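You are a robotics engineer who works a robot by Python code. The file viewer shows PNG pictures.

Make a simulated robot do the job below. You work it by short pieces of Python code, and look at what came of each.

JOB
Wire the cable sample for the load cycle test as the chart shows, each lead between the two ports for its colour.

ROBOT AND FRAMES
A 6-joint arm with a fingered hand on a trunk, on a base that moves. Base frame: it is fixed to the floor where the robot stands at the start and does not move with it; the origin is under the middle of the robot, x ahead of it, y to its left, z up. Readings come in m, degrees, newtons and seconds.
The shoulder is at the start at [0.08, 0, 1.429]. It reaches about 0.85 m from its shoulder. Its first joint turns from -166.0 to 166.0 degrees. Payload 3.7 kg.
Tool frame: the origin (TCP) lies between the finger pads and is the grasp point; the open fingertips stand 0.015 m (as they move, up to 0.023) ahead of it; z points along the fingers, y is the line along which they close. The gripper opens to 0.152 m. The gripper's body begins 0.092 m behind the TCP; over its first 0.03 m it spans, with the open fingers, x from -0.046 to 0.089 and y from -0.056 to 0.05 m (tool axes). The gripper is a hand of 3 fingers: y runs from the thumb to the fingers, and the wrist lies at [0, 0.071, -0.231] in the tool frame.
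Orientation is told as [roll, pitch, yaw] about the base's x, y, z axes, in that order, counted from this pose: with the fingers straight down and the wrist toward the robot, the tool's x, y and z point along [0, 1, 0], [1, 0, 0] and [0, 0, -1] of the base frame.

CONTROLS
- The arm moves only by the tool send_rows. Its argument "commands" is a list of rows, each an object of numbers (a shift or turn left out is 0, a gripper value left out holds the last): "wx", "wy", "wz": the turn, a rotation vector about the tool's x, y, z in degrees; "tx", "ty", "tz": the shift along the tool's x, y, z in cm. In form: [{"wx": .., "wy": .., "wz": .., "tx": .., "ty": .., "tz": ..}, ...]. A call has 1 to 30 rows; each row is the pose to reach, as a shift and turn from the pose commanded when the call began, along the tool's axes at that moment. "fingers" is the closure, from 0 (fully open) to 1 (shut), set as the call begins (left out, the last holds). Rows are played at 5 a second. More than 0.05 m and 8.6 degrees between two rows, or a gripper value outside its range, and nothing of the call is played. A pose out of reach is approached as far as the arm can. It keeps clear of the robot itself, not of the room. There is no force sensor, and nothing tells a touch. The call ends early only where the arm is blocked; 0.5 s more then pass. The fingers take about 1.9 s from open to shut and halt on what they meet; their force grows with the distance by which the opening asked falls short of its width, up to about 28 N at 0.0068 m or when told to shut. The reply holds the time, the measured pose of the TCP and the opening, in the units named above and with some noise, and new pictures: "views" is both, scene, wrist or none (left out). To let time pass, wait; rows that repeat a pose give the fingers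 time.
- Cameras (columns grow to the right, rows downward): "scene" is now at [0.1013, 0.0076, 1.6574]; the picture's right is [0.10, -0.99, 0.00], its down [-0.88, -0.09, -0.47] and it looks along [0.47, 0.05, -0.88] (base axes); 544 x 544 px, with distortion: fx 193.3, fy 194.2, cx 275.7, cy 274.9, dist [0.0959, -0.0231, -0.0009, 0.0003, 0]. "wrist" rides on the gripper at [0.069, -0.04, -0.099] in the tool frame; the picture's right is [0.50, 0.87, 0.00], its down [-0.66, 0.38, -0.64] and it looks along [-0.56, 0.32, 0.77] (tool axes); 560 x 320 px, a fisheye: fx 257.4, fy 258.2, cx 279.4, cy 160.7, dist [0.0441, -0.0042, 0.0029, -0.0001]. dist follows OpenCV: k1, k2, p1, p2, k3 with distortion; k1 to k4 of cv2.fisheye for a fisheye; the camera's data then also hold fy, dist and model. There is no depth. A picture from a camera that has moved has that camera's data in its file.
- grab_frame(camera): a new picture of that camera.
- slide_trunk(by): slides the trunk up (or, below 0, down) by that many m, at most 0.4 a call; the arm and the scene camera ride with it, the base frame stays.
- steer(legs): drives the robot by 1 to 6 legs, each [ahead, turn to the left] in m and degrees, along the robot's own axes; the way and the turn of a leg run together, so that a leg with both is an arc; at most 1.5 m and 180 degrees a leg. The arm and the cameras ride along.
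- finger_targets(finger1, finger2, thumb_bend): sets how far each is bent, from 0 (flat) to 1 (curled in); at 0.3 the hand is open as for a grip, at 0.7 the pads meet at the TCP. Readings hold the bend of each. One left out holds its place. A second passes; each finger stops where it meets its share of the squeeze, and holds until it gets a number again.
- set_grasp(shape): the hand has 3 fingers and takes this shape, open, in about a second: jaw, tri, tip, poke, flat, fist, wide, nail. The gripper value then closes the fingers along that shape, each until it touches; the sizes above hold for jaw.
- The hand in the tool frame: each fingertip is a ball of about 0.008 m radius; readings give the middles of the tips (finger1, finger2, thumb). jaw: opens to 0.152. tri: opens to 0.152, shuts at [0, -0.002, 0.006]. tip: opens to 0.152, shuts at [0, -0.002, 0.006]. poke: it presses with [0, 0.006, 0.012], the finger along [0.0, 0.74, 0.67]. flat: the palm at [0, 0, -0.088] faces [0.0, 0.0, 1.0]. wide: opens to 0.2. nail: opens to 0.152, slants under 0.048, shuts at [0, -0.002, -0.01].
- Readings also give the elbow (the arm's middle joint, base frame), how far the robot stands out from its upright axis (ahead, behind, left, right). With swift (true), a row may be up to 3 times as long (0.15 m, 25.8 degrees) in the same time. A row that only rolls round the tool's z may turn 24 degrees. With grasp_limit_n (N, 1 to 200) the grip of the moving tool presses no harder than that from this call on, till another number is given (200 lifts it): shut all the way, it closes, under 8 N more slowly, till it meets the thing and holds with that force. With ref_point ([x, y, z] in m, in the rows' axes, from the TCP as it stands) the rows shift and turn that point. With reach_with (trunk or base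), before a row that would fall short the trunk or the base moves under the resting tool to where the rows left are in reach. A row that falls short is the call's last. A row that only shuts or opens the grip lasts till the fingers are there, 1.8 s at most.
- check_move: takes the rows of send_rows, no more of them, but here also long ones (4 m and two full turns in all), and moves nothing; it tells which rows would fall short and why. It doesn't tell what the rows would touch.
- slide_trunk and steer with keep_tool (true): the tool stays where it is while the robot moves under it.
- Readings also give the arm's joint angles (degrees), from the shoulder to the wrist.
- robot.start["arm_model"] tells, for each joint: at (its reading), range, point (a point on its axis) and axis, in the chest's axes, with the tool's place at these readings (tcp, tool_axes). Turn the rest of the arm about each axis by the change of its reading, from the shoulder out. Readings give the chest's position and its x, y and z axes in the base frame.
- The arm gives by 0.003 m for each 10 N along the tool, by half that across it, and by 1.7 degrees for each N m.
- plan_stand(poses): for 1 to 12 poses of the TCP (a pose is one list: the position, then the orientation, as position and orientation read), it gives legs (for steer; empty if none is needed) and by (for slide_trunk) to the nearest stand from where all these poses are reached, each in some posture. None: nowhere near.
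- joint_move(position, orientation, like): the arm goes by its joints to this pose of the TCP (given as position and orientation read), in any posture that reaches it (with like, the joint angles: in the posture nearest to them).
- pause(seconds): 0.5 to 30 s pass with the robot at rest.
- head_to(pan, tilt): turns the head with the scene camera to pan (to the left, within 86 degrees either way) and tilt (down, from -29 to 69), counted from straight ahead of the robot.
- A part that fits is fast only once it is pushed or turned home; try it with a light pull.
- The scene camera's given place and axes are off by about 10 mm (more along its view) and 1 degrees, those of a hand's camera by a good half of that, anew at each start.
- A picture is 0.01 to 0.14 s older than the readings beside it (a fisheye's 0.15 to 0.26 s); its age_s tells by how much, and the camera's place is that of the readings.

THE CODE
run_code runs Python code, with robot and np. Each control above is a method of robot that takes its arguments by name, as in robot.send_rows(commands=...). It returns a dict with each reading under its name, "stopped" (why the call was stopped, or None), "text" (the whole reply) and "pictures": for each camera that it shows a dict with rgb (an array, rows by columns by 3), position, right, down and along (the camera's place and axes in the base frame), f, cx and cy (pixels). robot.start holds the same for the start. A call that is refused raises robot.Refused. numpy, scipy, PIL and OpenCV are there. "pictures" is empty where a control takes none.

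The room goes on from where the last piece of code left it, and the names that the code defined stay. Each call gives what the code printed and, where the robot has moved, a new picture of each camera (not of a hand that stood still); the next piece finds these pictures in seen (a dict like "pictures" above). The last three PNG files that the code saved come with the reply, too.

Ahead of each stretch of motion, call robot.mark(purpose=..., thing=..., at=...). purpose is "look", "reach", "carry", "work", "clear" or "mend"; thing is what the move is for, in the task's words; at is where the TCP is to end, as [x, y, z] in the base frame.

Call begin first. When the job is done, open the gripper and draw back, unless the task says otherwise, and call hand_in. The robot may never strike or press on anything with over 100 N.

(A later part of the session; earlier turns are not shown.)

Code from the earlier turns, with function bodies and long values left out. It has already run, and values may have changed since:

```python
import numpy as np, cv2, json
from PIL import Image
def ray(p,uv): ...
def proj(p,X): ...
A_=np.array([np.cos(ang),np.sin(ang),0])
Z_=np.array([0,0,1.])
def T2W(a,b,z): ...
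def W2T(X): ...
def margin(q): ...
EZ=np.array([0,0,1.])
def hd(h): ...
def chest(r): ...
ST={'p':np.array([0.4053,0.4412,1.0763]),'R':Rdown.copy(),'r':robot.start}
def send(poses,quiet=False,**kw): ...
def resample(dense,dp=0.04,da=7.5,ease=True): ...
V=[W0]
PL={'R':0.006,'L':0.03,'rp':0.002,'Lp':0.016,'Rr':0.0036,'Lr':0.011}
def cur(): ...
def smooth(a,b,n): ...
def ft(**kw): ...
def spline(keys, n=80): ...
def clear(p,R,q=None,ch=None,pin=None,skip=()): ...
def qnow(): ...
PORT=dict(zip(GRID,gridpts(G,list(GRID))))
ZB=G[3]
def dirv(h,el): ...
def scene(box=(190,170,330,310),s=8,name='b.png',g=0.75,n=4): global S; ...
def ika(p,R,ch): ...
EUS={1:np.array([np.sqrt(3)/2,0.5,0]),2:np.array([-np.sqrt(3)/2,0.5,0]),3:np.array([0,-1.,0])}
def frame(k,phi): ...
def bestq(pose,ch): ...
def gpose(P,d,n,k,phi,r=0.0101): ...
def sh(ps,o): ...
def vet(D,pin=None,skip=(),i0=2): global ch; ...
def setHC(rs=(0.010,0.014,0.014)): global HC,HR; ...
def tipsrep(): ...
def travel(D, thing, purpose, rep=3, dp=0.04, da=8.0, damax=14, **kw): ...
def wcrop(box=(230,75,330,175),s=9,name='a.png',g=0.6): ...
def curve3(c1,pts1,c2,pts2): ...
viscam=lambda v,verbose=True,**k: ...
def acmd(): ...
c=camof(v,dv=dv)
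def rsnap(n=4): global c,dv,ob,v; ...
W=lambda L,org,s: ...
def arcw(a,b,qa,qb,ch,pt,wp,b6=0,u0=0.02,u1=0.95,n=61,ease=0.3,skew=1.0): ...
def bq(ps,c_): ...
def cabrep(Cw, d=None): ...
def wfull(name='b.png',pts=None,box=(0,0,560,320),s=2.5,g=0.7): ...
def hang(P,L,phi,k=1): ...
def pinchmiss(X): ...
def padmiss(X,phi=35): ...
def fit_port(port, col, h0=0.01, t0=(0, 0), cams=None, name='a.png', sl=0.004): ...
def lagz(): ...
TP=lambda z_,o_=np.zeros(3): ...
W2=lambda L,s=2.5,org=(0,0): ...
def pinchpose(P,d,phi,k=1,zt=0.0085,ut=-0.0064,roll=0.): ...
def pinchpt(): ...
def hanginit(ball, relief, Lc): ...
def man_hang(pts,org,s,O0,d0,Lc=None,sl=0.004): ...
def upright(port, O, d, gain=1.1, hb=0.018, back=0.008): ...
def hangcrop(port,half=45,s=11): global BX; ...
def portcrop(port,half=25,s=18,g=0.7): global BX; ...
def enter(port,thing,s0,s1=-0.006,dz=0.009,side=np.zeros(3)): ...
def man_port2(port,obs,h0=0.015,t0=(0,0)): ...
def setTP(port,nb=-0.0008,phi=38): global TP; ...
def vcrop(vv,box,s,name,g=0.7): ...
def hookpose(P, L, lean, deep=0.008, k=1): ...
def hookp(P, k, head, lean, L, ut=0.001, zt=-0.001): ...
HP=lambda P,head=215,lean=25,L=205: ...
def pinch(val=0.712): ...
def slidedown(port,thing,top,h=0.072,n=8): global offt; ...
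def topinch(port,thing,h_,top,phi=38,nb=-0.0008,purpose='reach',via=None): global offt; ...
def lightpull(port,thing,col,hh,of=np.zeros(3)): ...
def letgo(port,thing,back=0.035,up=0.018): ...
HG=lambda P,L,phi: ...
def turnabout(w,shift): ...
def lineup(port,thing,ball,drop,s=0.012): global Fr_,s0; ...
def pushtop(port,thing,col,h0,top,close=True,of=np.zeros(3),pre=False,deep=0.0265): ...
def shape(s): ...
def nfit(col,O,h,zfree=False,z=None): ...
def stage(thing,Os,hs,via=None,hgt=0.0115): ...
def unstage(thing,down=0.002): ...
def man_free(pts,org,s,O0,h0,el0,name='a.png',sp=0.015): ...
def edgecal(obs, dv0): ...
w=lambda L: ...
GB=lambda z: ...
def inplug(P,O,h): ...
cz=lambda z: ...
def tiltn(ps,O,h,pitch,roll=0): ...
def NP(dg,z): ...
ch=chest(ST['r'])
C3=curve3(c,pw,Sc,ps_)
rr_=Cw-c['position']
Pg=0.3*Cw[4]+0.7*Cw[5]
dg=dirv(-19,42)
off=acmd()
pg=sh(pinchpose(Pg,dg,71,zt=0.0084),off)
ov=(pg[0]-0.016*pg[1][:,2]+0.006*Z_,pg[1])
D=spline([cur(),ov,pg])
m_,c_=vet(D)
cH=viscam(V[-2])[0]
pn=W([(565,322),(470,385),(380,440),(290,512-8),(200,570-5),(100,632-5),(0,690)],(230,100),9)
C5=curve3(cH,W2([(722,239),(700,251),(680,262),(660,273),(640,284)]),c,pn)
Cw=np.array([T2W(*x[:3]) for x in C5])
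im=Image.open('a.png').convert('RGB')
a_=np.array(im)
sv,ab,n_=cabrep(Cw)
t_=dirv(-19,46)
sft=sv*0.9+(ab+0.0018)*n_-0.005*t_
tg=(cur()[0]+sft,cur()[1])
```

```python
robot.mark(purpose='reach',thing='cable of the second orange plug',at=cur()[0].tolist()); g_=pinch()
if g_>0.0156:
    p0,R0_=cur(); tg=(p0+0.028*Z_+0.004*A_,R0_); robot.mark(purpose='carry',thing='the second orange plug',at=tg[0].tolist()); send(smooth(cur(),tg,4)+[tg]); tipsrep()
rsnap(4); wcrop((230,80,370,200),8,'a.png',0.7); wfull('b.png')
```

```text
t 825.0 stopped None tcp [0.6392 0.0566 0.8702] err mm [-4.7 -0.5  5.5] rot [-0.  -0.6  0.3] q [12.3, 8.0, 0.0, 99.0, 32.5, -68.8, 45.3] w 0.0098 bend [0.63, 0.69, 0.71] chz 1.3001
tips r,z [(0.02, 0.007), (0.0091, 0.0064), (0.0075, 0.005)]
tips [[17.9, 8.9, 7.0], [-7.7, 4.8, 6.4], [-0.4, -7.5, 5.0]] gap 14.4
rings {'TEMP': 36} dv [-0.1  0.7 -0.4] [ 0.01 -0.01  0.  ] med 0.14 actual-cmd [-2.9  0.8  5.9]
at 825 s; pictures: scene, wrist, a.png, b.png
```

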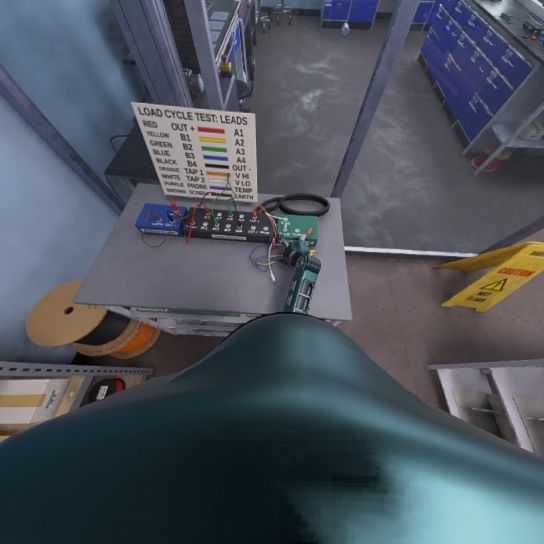

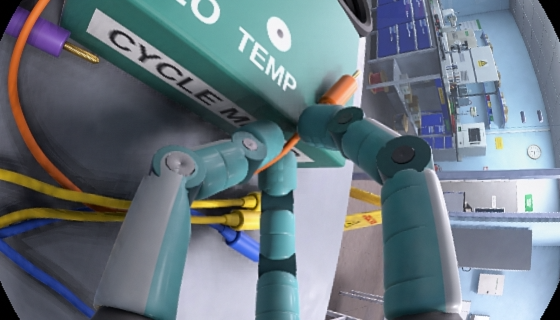

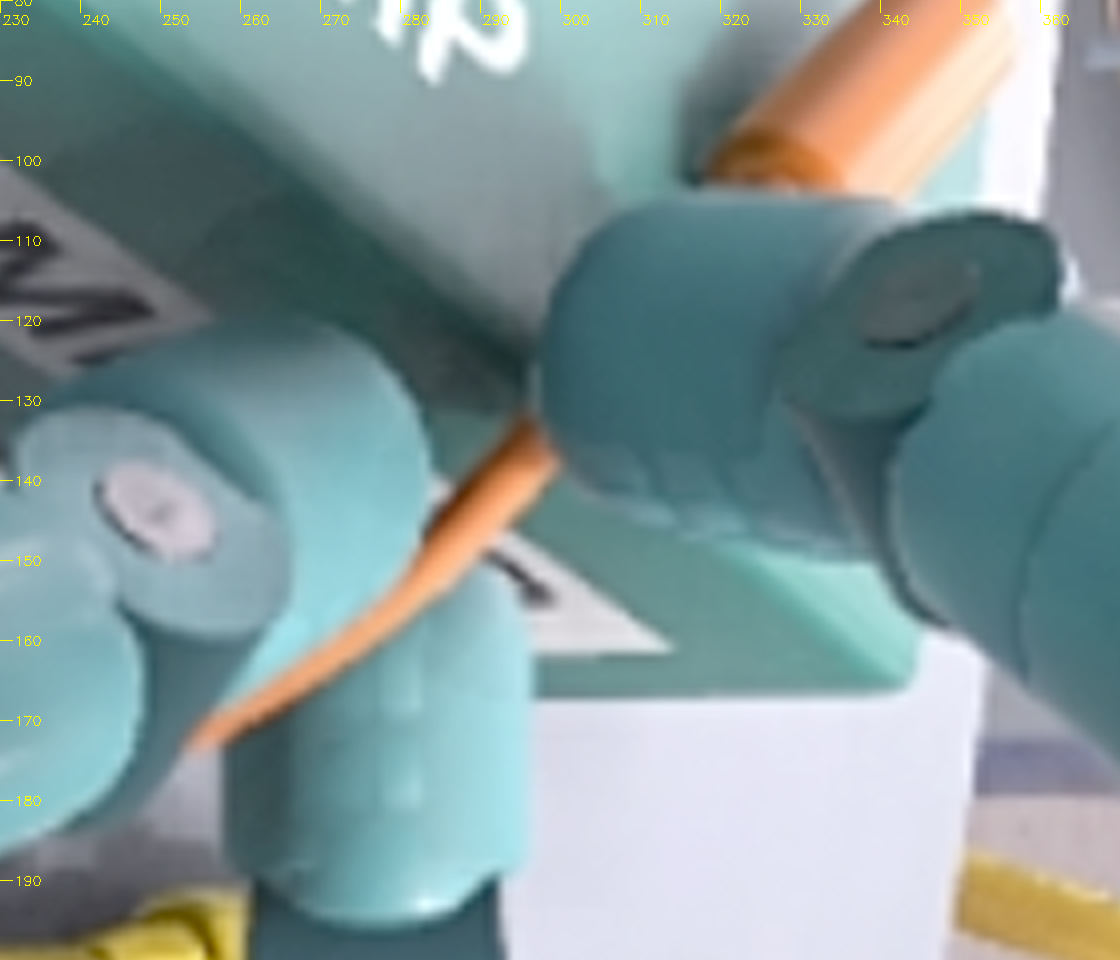

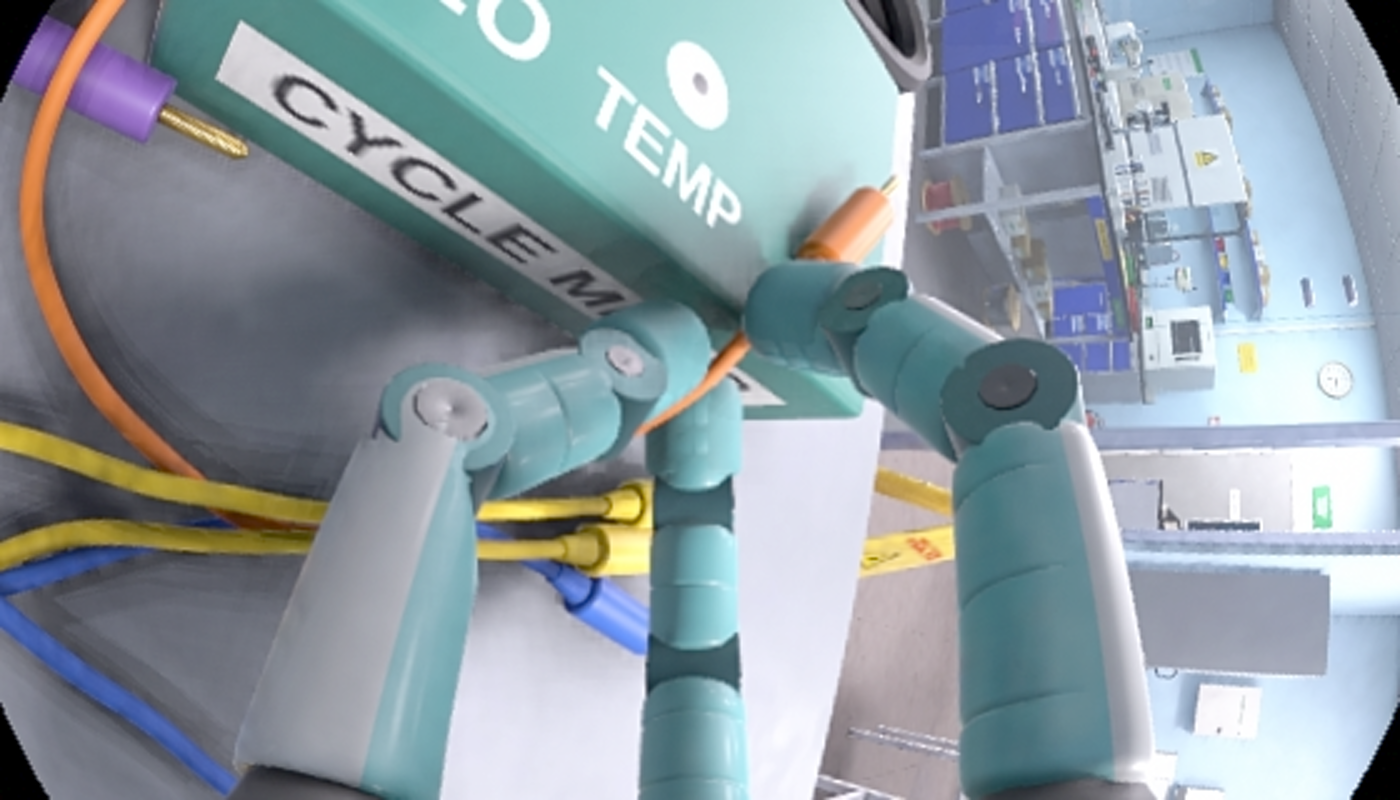

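```python
robot.mark(purpose='mend',thing='cable of the second orange plug',at=cur()[0].tolist()); ft(finger1=0.62,finger2=0.676,thumb_bend=0.674)
tg=(T2W(0.6375+0.0044,0.0578-0.0008,0.8722-0.0016),cur()[1]); send(smooth(cur(),tg,2)+[tg]*2); rsnap(4); cabrep(Cw); wcrop((230,100,340,200),9,'a.png',0.7)
```

```text
t 826.2 stopped None tcp [0.6406 0.0562 0.868 ] err mm [-3.3 -0.9  3.3] rot [ 0.  -0.4  0.2] q [12.3, 8.0, 0.0, 98.8, 32.5, -68.9, 45.4] w 0.0178 bend [0.62, 0.67, 0.67] chz 1.3003
tips r,z [(0.0246, 0.0065), (0.0137, 0.0061), (0.014, 0.006)]
t 827.1 stopped None tcp [0.6406 0.056  0.8712] err mm [-1.3 -1.   0.6] rot [ 0.  -0.1  0.3] q [12.3, 8.0, 0.0, 99.9, 32.3, -70.0, 46.1] w 0.0181 bend [0.62, 0.67, 0.67] chz 1.2983
rings {'TEMP': 36} dv [1.2 0.8 1.2] [ 0.   -0.02  0.  ] med 0.13 actual-cmd [-1.   0.7  2.1]
cable from pair middle: side -0.5 above -4.8 | tip heights over table [70.1 44.3 43.4] dist [np.float64(17.5), np.float64(13.3), np.float64(12.4)]
at 827 s; pictures: scene, wrist, a.png
```

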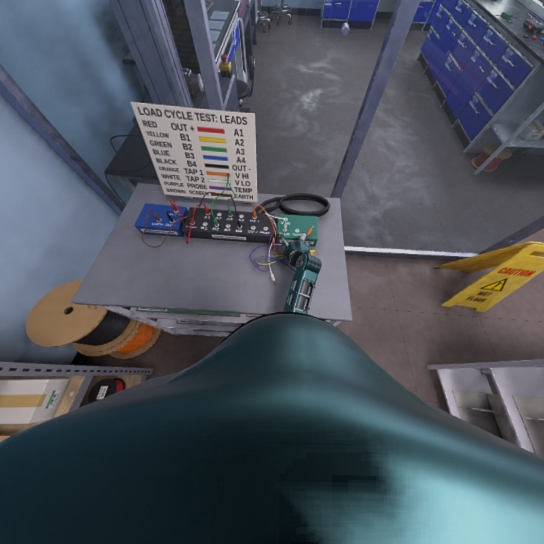

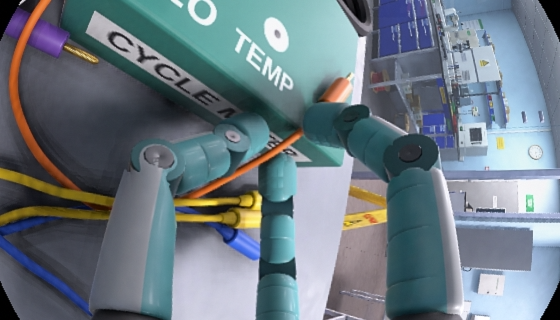

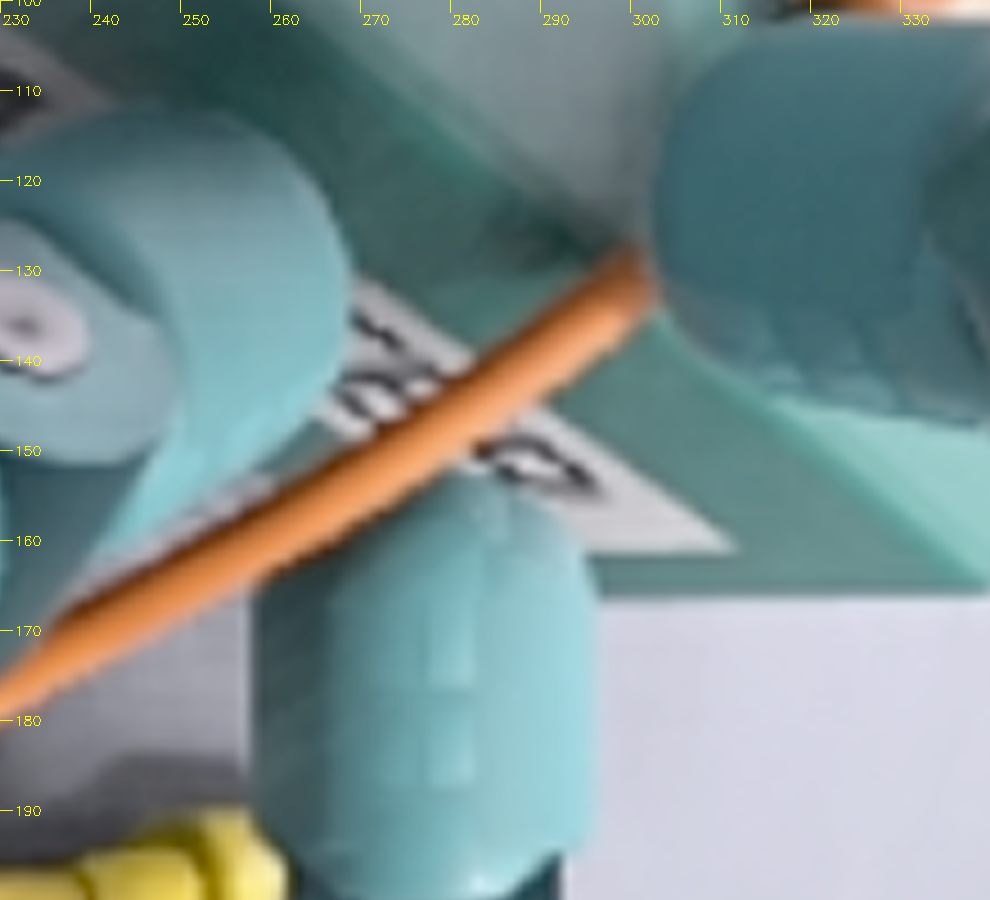

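```python
E=np.array([T2W(0.665,b_,ZB) for b_ in np.linspace(-0.008,0.12,60)]); wfull('a.png',E,box=(220,70,340,190),s=8)
def cabplane(c,pts,P0,h):
    r_=ray(c,np.array(pts)); nrm=np.cross(Z_,hd(h)); t=((P0-c['position'])@nrm)/(r_@nrm); return c['position']+r_*t[:,None]
pn=W([(640,280),(560,333),(470,393),(380,450),(290,505),(200,560),(100,622),(0,690)],(230,100),9)
for b_ in (0.046,0.048,0.050,0.052):
    X=cabplane(c,pn,T2W(0.665,b_,0.875),-19); T_=W2T(X); 
    p_=np.polyfit(T_[:3,0],T_[:3,2],1); print(b_,'z at edge',np.polyval(p_,0.665).round(4),T_[0].round(4)); cabrep(X)
```

```text
0.046 z at edge 0.877 [0.6622 0.047  0.8741]
cable from pair middle: side 3.1 above -8.3 | tip heights over table [70.1 44.3 43.4] dist [np.float64(17.3), np.float64(12.1), np.float64(17.2)]
0.048 z at edge 0.8807 [0.6606 0.0495 0.8762]
cable from pair middle: side 1.3 above -5.3 | tip heights over table [70.1 44.3 43.4] dist [np.float64(14.3), np.float64(11.9), np.float64(14.2)]
0.05 z at edge 0.8845 [0.6591 0.052  0.8783]
cable from pair middle: side -0.6 above -2.2 | tip heights over table [70.1 44.3 43.4] dist [np.float64(11.7), np.float64(12.7), np.float64(11.5)]
0.052 z at edge 0.8882 [0.6575 0.0546 0.8804]
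cable from pair middle: side -2.5 above 0.9 | tip heights over table [70.1 44.3 43.4] dist [np.float64(9.8), np.float64(14.5), np.float64(9.4)]
at 827 s; pictures: a.png
```

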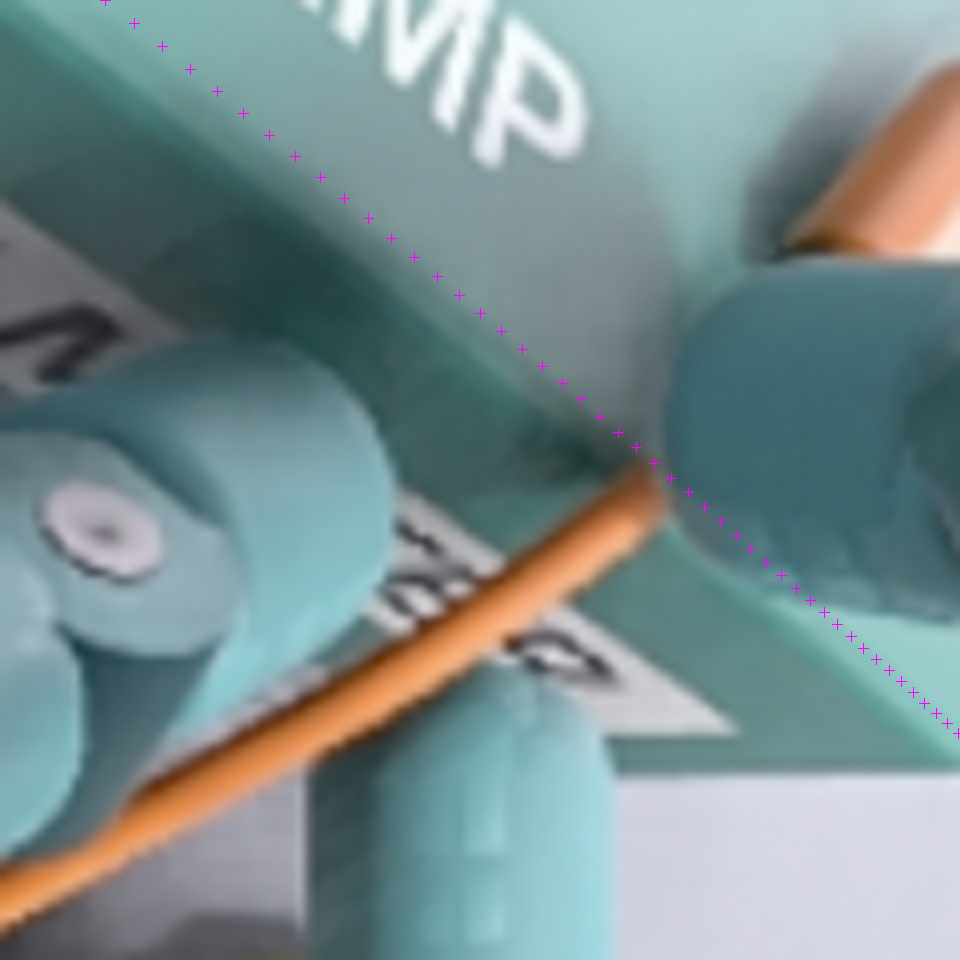

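```python
X=cabplane(c,pn,T2W(0.665,0.0495,0.875),-19); print(W2T(X).round(4)); t_=X[2]-X[6]; t_/=np.linalg.norm(t_); print(W2T(t_))
tg=(cur()[0]-0.008*t_,cur()[1]); robot.mark(purpose='mend',thing='cable of the second orange plug',at=tg[0].tolist()); send(smooth(cur(),tg,3)+[tg]*2); rsnap(4); cabrep(X); wcrop((230,100,340,200),9,'a.png',0.7)
```

```text
[[0.6595 0.0514 0.8778]
 [0.6558 0.0527 0.874 ]
 [0.6516 0.0541 0.8697]
 [0.6476 0.0555 0.8652]
 [0.6438 0.0568 0.8606]
 [0.6399 0.0581 0.8558]
 [0.6354 0.0597 0.8505]
 [0.6304 0.0614 0.8453]]
[ 0.6282 -0.2163  0.7473]
t 828.3 stopped None tcp [0.6347 0.0586 0.866 ] err mm [-2.2 -0.1  1.4] rot [ 0.  -0.1  0.3] q [12.2, 7.0, 0.0, 100.0, 32.4, -69.1, 45.7] w 0.019 bend [0.61, 0.67, 0.67] chz 1.2983
rings {'TEMP': 36} dv [1.6 0.7 1.3] [-0.   -0.02  0.  ] med 0.09 actual-cmd [-0.2  0.5  3.5]
cable from pair middle: side -0.2 above -3.3 | tip heights over table [65.5 39.7 38.8] dist [np.float64(10.0), np.float64(12.5), np.float64(12.2)]
at 828 s; pictures: scene, wrist, a.png
```

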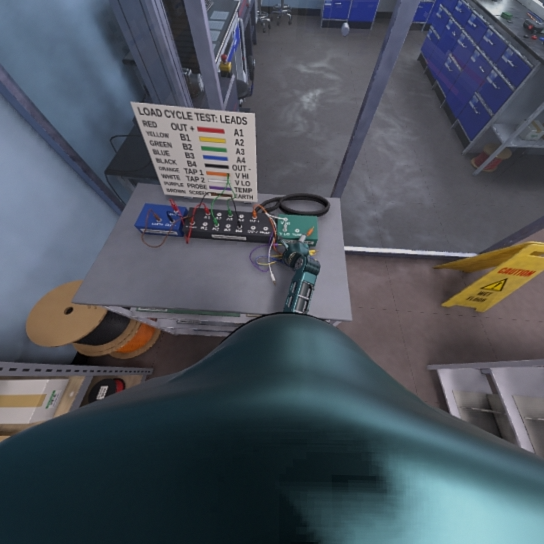

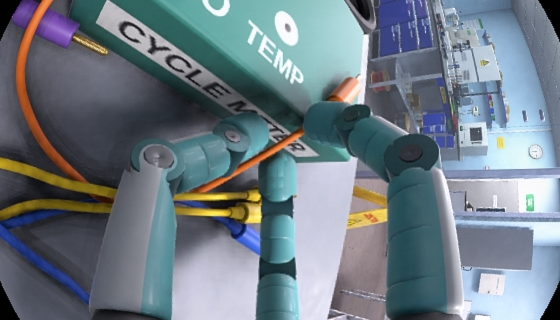

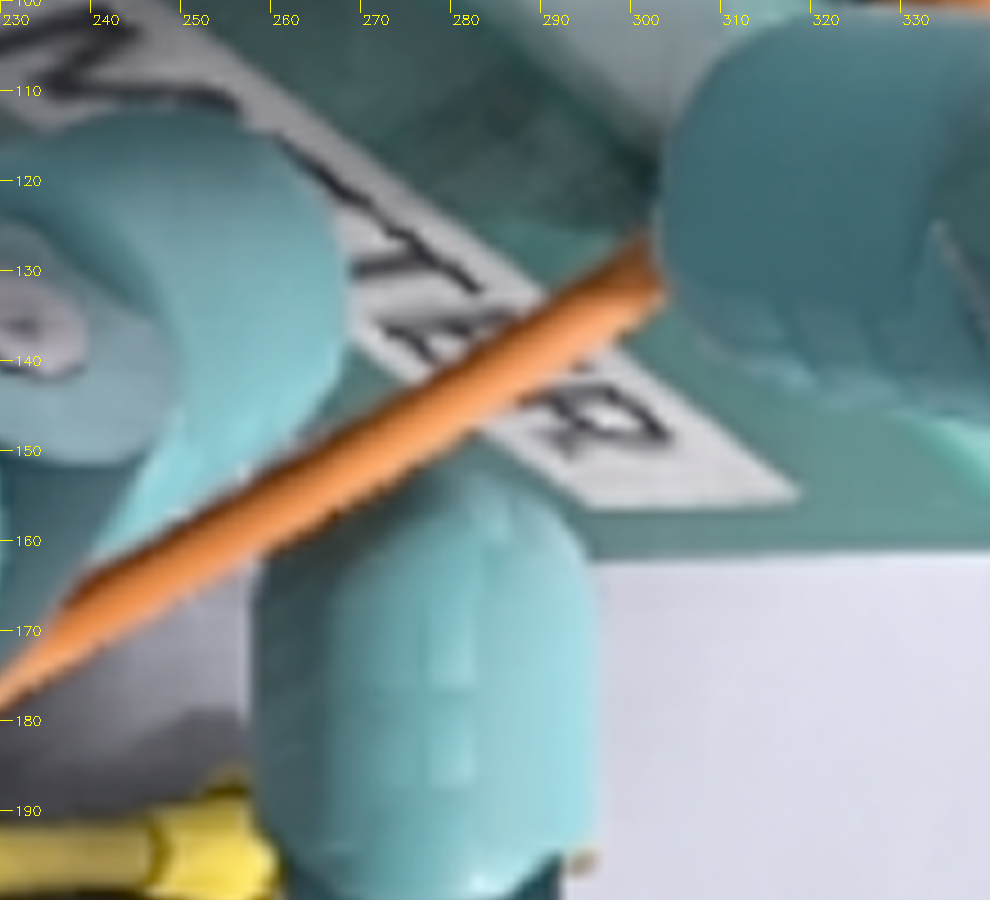

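```python
g_=pinch()
if g_>0.0156:
    p0,R0_=cur(); tg=(p0+0.028*Z_+0.004*A_,R0_); robot.mark(purpose='carry',thing='the second orange plug',at=tg[0].tolist()); send(smooth(cur(),tg,4)+[tg]); tipsrep()
rsnap(4); wcrop((230,80,370,200),8,'a.png',0.7); wfull('b.png')
```

```text
t 829.2 stopped None tcp [0.6355 0.0584 0.8653] err mm [-1.4 -0.4  0.7] rot [ 0.1 -0.1  0.2] q [12.1, 7.0, 0.0, 100.0, 32.4, -69.1, 45.7] w 0.0166 bend [0.61, 0.69, 0.7] chz 1.2983
tips r,z [(0.0256, 0.0073), (0.0102, 0.0063), (0.0096, 0.0072)]
tips [[22.1, 13.0, 7.3], [-9.2, 4.4, 6.3], [-0.5, -9.6, 7.2]] gap 16.5
t 830.4 stopped None tcp [0.6369 0.058  0.8934] err mm [-4.  -0.7  0.8] rot [ 0.1 -0.2  0.4] q [12.2, 8.5, 0.0, 104.3, 31.4, -74.1, 49.0] w 0.015 bend [0.62, 0.69, 0.7] chz 1.2983
tips [[20.9, 12.2, 6.0], [-9.2, 4.4, 6.3], [-0.5, -9.6, 7.2]] gap 16.5
rings {'TEMP': 36} dv [-1.   2.1 -1.7] [0.01 0.   0.01] med 0.11 actual-cmd [-3.9  0.7  1.1]
at 830 s; pictures: scene, wrist, a.png, b.png
```

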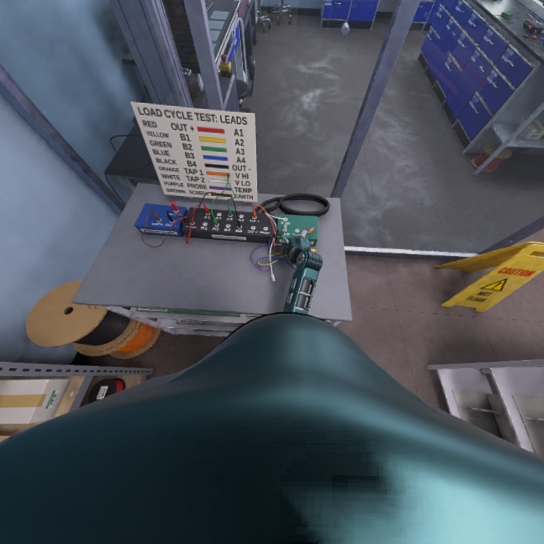

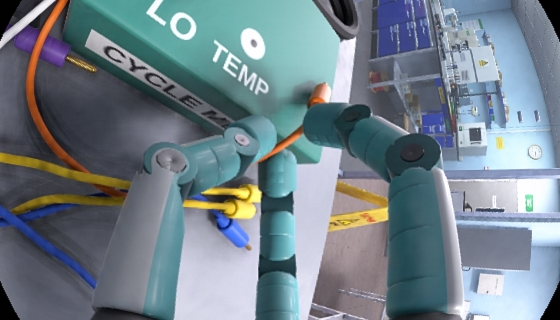

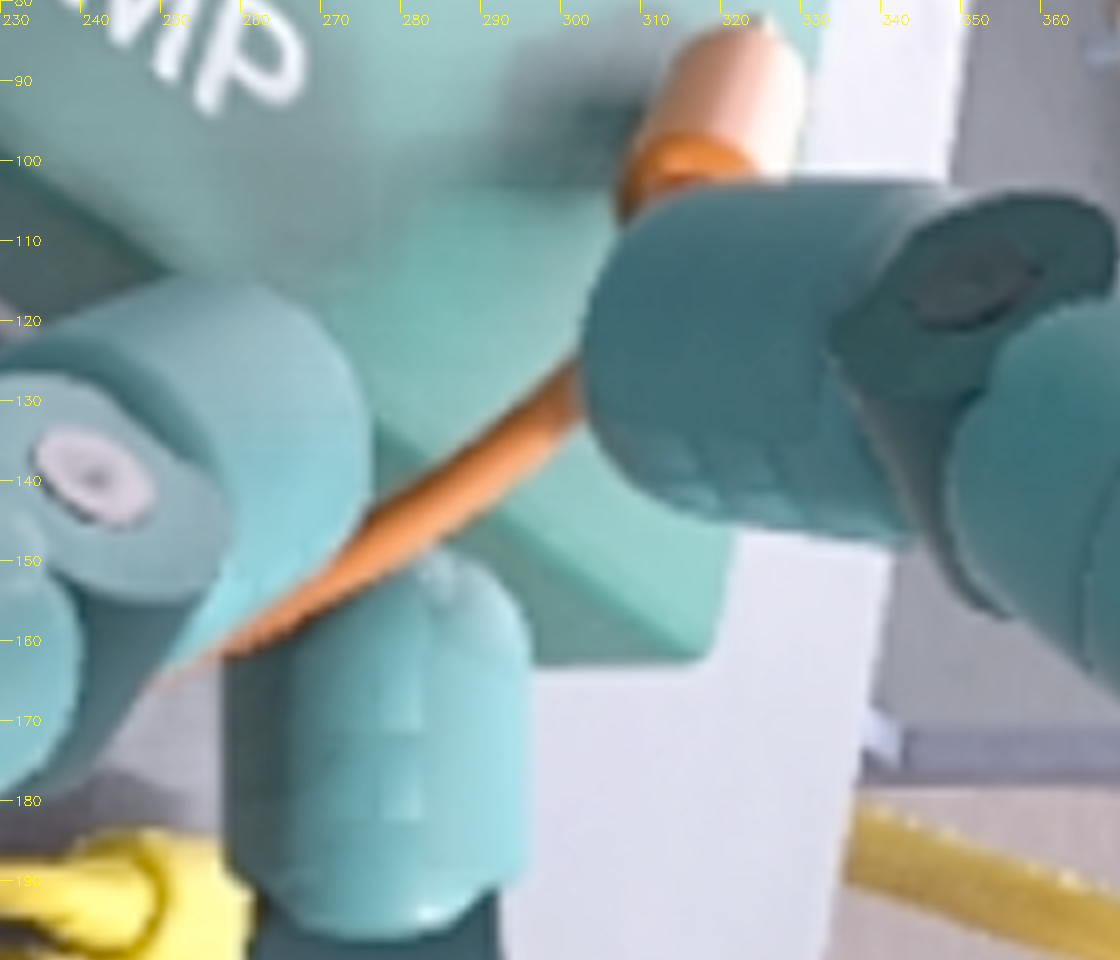

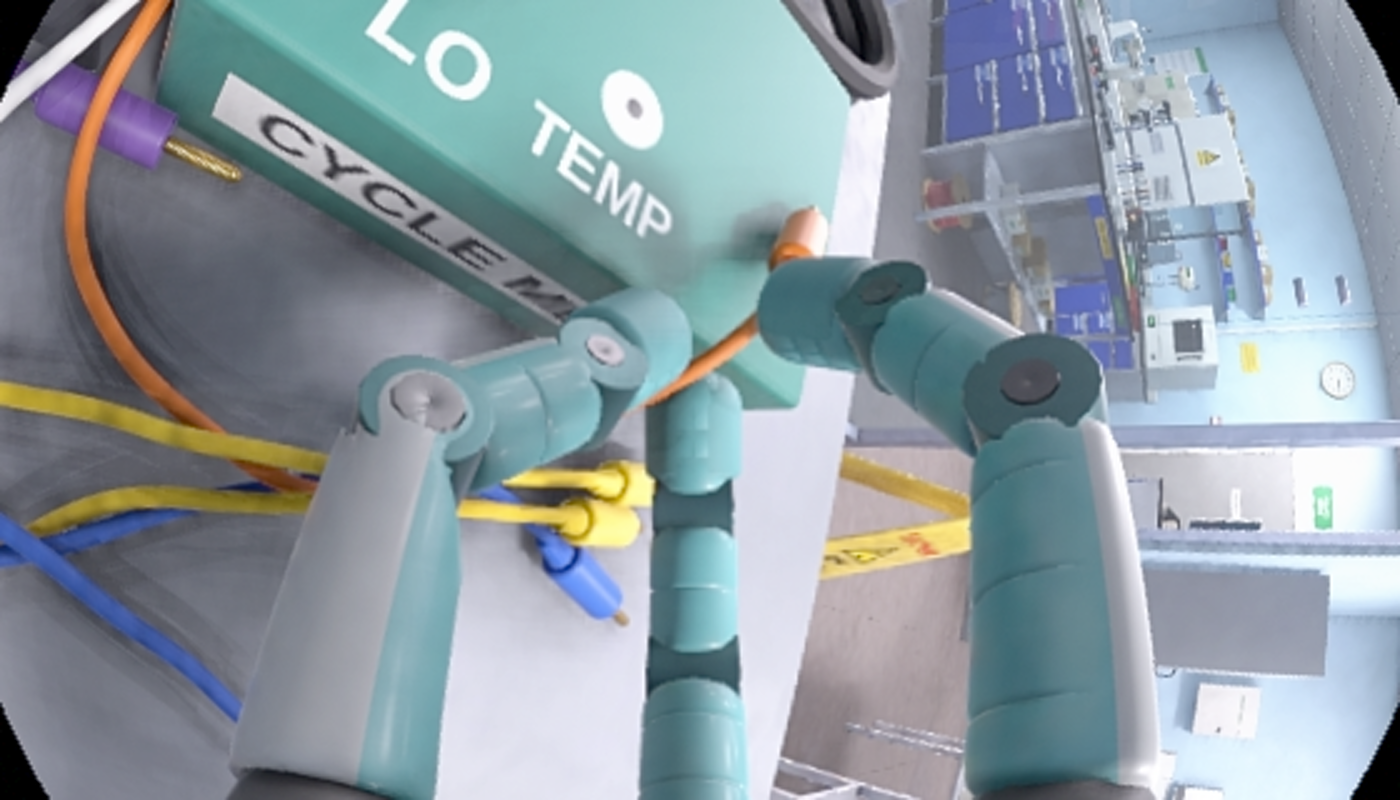

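```python
LL=208; ch=chest(ST['r']); Lc=0.082; off=T2W(-0.002,0,0.002)
tg=sh(hang(PORT['VHI']+(Lc+0.016+0.028)*Z_,LL,58),off); qb,m_=bestq(tg,ch); print(qb.round(),m_,qnow())
setHC((0.024,0.010,0.010)); pt=-0.0055*EUS[1]+0.009*EZ
for b6 in (0,15,-15):
    D=arcw(cur(),tg,qnow(),qb,ch,pt,[(0.640,0.070,0.97),(0.660,0.110,1.05),(0.725,0.140,1.06)],b6=b6,u0=0.1); print(b6,vet(D))
D=arcw(cur(),tg,qnow(),qb,ch,pt,[(0.640,0.070,0.97),(0.660,0.110,1.05),(0.725,0.140,1.06)],b6=0,u0=0.1)
for p,R in D[::6]: print(W2T(p+R@pt).round(3),'z',W2T(R[:,2]).round(2),'d',W2T(R@frame(1,68)[:,2]).round(2),'cam',W2T(p+R@np.array([0.069,-0.04,-0.099])).round(3))
```

```text
[   5.   26.    0.   91.   -1.  -34. -132.] 40.27899612922465 [ 12.2   8.5   0.  104.3  31.4 -74.1  49. ]
q end [   5.   26.    0.   91.   -1.  -34. -132.] margin 29.4 min|q6| 34.0 {'table': (63, 14, 2), 'box': (11, 12, 2), 'chart': (124, 8, 60), 'plugs': (51, 3, 60)}
0 (np.float64(29.379126869916348), 11)
q end [   5.   26.    0.   91.   -1.  -34. -132.] margin 32.9 min|q6| 34.0 {'table': (63, 14, 2), 'box': (11, 12, 2), 'chart': (124, 8, 60), 'plugs': (51, 3, 60)}
15 (np.float64(32.911356143879374), 11)
q end [   5.   26.    0.   91.   -1.  -34. -132.] margin 24.3 min|q6| 34.0 {'table': (63, 14, 2), 'box': (11, 12, 2), 'chart': (124, 8, 60), 'plugs': (51, 3, 60)}
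-15 (np.float64(24.280104738027134), 11)
[0.646 0.057 0.883] z [ 0.83 -0.28 -0.48] d [ 0.73 -0.25  0.63] cam [0.6   0.146 0.975]
[0.643 0.06  0.915] z [ 0.83 -0.28 -0.48] d [ 0.73 -0.25  0.63] cam [0.597 0.149 1.007]
[0.641 0.065 0.947] z [ 0.93 -0.25 -0.28] d [0.65 0.03 0.76] cam [0.569 0.164 1.006]
[0.64  0.073 0.98 ] z [ 0.99 -0.13 -0.06] d [0.48 0.39 0.79] cam [0.544 0.169 0.993]
[0.641 0.086 1.011] z [0.99 0.06 0.11] d [0.26 0.73 0.63] cam [0.532 0.158 0.976]
[0.65  0.101 1.039] z [0.94 0.3  0.16] d [0.05 0.96 0.28] cam [0.539 0.13  0.966]
[0.672 0.118 1.058] z [0.86 0.5  0.08] d [-0.11  0.98 -0.17] cam [0.57  0.093 0.972]
[0.702 0.133 1.065] z [ 0.8  0.6 -0.1] d [-0.19  0.78 -0.59] cam [0.613 0.059 0.993]
[0.731 0.141 1.056] z [ 0.76  0.58 -0.31] d [-0.2   0.45 -0.87] cam [0.653 0.037 1.019]
[0.752 0.143 1.033] z [ 0.75  0.47 -0.47] d [-0.17  0.08 -0.98] cam [0.68  0.027 1.034]
[0.767 0.141 1.001] z [ 0.75  0.4  -0.53] d [-0.15 -0.08 -0.98] cam [0.698 0.025 1.019]
at 830 s; pictures: none, as the robot has not moved
```

```python
def qn(ps,qref):
    s=ika(*ps,ch); 
    if not s: return None
    q=min(s,key=lambda q:np.abs(q-qref).sum()); return q
qr=np.array([15,30,0,65,60,-50,160.])
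for L_ in (238,241,244,247,250):
    o=[]
    for ps in (hang(PORT['VHI']+0.125*Z_,L_,52),hang(PORT['VHI']+0.125*Z_,L_,64),hang(PORT['VHI']+0.095*Z_,L_,58),gpose(PORT['VHI']+0.075*Z_,-Z_,hd(L_),1,38,0.0105),gpose(PORT['VHI']+0.026*Z_,-Z_,hd(L_),1,38,0.0105)):
        q=qn(sh(ps,off),qr); o.append(None if q is None else (round(margin(q)),q.round().astype(int)[[3,4,5,6]].tolist()))
    print(L_,o)
```

```text
238 [(-1, [68, 54, -50, 173]), (12, [63, 74, -44, 160]), (12, [61, 69, -44, 160]), (-2, [64, 40, -52, 174]), (7, [55, 46, -45, 165])]
241 [(4, [64, 58, -52, 168]), (16, [58, 78, -47, 156]), (17, [56, 73, -47, 155]), (3, [61, 44, -53, 169]), (13, [51, 50, -46, 159])]
244 [(8, [60, 62, -53, 164]), (21, [52, 81, -50, 151]), (22, [50, 76, -50, 150]), (8, [57, 47, -54, 164]), (19, [46, 54, -47, 153])]
247 [(13, [55, 65, -55, 159]), (26, [45, 85, -53, 146]), (27, [43, 80, -52, 145]), (13, [52, 51, -55, 159]), (25, [40, 58, -48, 147])]
250 [(18, [49, 68, -57, 154]), (31, [37, 88, -56, 141]), (32, [34, 83, -55, 138]), (18, [47, 54, -56, 154]), (30, [32, 63, -49, 140])]
at 830 s; pictures: none, as the robot has not moved
```

```python
LL=248
tg=sh(hang(PORT['VHI']+(Lc+0.016+0.028)*Z_,LL,60),off); qb=qn(tg,qr); print(qb.round(),margin(qb))
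wp=[(0.648,0.060,0.95),(0.672,0.085,1.025),(0.725,0.120,1.035)]
D=arcw(cur(),tg,qnow(),qb,ch,pt,wp,b6=0,u0=0.06); print(vet(D))
for p,R in D[::6]: print(W2T(p+R@pt).round(3),'z',W2T(R[:,2]).round(2),'d',W2T(R@frame(1,68)[:,2]).round(2),'cam',W2T(p+R@np.array([0.069,-0.04,-0.099])).round(3),'f2',W2T(R@EUS[2]).round(1))
```

```text
[ 19.  48.   0.  47.  79. -54. 150.] 22.201303764811854
q end [ 19.  48.   0.  47.  79. -54. 150.] margin 15.7 min|q6| 54.0 {'table': (61, 14, 2), 'box': (9, 12, 2), 'chart': (131, 12, 60), 'plugs': (64, 14, 5)}
(np.float64(15.71495253833237), 9)
[0.646 0.057 0.883] z [ 0.83 -0.28 -0.48] d [ 0.73 -0.25  0.63] cam [0.6   0.146 0.975] f2 [-0.5 -0.7 -0.4]
[0.646 0.057 0.91 ] z [ 0.81 -0.28 -0.52] d [ 0.73 -0.32  0.6 ] cam [0.605 0.142 1.008] f2 [-0.5 -0.7 -0.5]
[0.647 0.059 0.937] z [ 0.75 -0.25 -0.61] d [ 0.72 -0.5   0.48] cam [0.619 0.126 1.052] f2 [-0.6 -0.5 -0.6]
[0.649 0.062 0.965] z [ 0.68 -0.19 -0.71] d [ 0.68 -0.67  0.29] cam [0.637 0.103 1.094] f2 [-0.7 -0.3 -0.6]
[0.654 0.069 0.992] z [ 0.6  -0.07 -0.8 ] d [ 0.6  -0.8   0.05] cam [0.656 0.077 1.128] f2 [-0.8 -0.1 -0.6]
[0.664 0.079 1.016] z [ 0.51  0.09 -0.85] d [ 0.49 -0.84 -0.23] cam [0.679 0.049 1.148] f2 [-0.9  0.2 -0.5]
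[0.681 0.092 1.032] z [ 0.44  0.28 -0.85] d [ 0.36 -0.78 -0.51] cam [0.705 0.025 1.148] f2 [-0.9  0.4 -0.3]
[0.704 0.107 1.038] z [ 0.38  0.47 -0.8 ] d [ 0.23 -0.64 -0.74] cam [0.731 0.009 1.128] f2 [-0.8  0.5 -0.1]
[0.727 0.121 1.034] z [ 0.34  0.64 -0.69] d [ 0.1  -0.44 -0.89] cam [0.754 0.002 1.093] f2 [-0.8  0.6  0.1]
[0.747 0.133 1.02 ] z [ 0.33  0.76 -0.56] d [-0.01 -0.23 -0.97] cam [0.77  0.002 1.049] f2 [-0.7  0.6  0.3]
[0.765 0.143 1.001] z [ 0.32  0.8  -0.5 ] d [-0.05 -0.13 -0.99] cam [0.785 0.009 1.016] f2 [-0.7  0.6  0.4]
at 830 s; pictures: none, as the robot has not moved
```

```python
travel(D,'the second orange plug to V HI','carry',rep=5,dp=0.02,da=7); tipsrep(); rsnap(4); wfull('b.png'); hangcrop('VHI'); scene((235,180,335,290),10,'c.png',0.8,6)
```

```text
t 836.1 stopped None tcp [0.7564 0.1339 1.0032] err mm [-4.4  0.9  2.7] rot [ 0.  -0.3  0.2] q [18.9, 47.2, 0.0, 48.9, 78.6, -54.9, 150.5] w 0.0149 bend [0.62, 0.69, 0.7] chz 1.2983
tips [[20.9, 12.2, 6.0], [-9.2, 4.4, 6.3], [-0.5, -9.6, 7.2]] gap 16.5
rings {'PROBE': 24, 'VLO': 28, 'TEMP': 36, 'A3': 15, 'A4': 14, 'TAP1': 20, 'VHI': 36} dv [ 1.9 -4.  -0.5] [0.18 0.16 0.45] med 0.12 actual-cmd [-0.6 -2.8  2.6]
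(np.int64(350), np.int64(8))
at 836 s; pictures: scene, wrist, b.png, a.png, c.png
```

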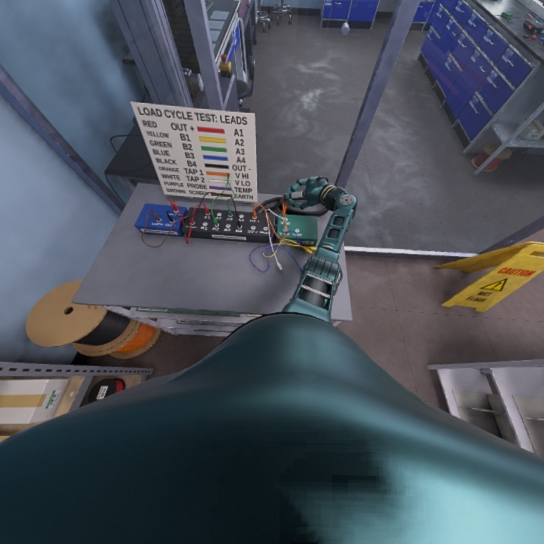

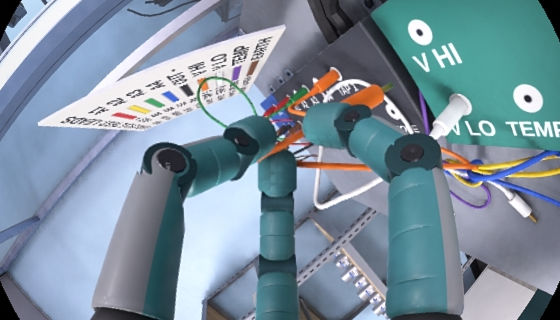

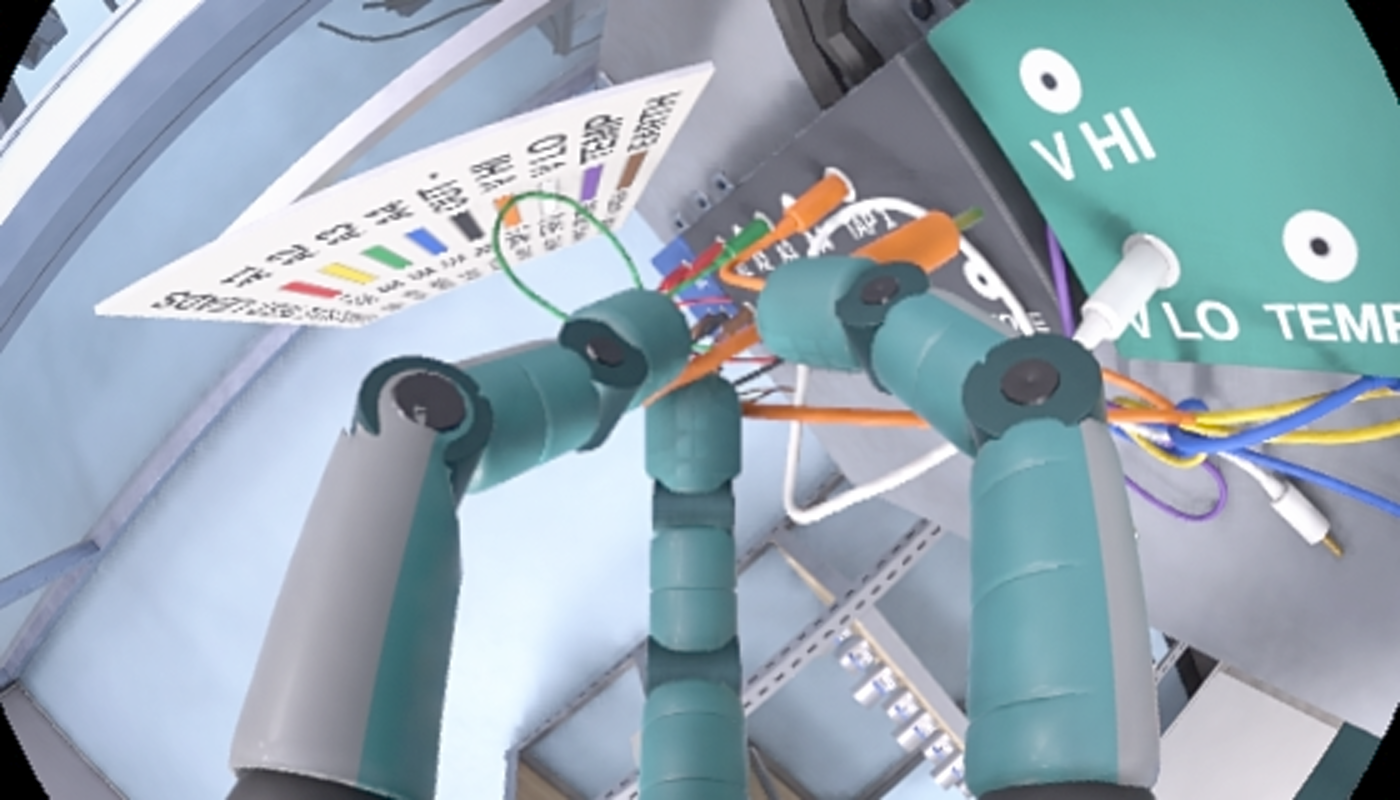

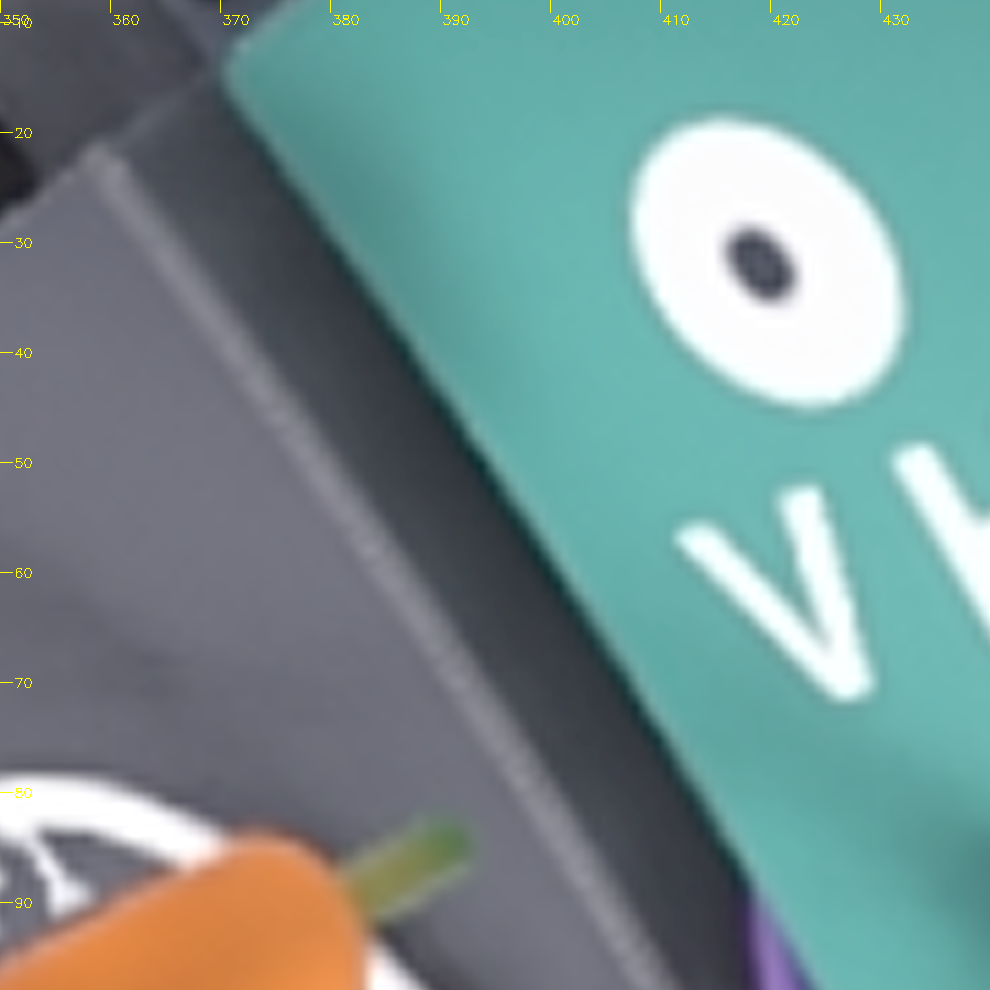

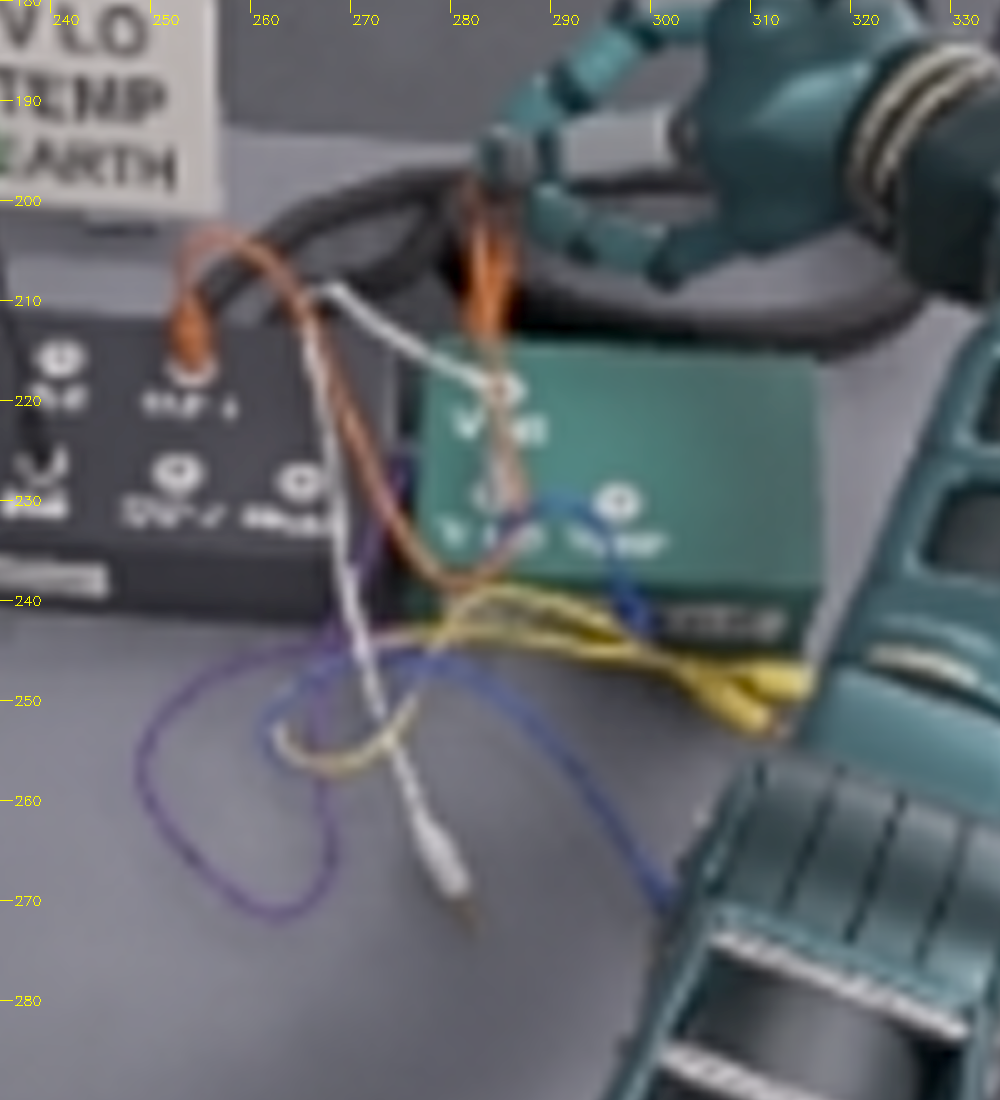

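```python
wcrop((320,65,410,135),12,'a.png',0.8); print(proj(c,PORT['VHI']+0.028*Z_))
```

```text
[[396.8468  51.1998]]
at 836 s; pictures: a.png
```

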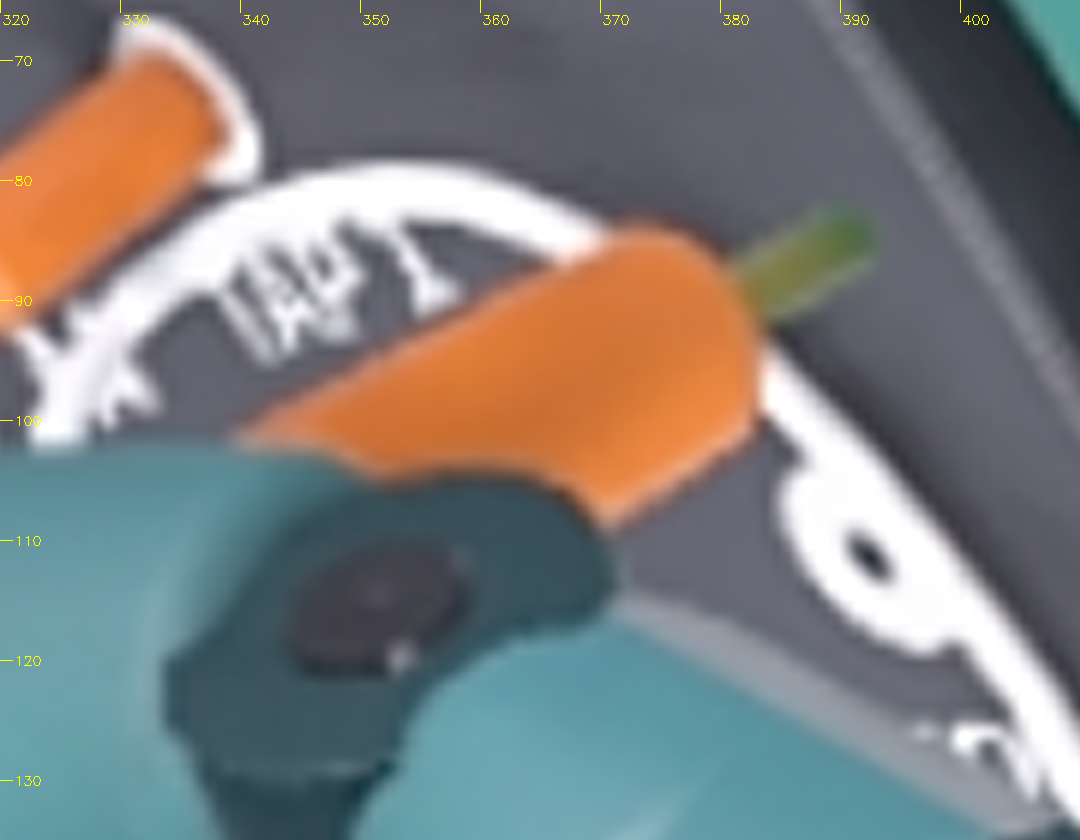

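```python
print(PL); print(W2T(pinchpt()))
```

```text
{'R': 0.0062, 'L': 0.0283, 'rp': 0.002, 'Lp': 0.018, 'Rr': 0.0036, 'Lr': 0.01, 'Re': 0.0029}
[0.7641 0.14   1.0034]
at 836 s; pictures: none, as the robot has not moved
```

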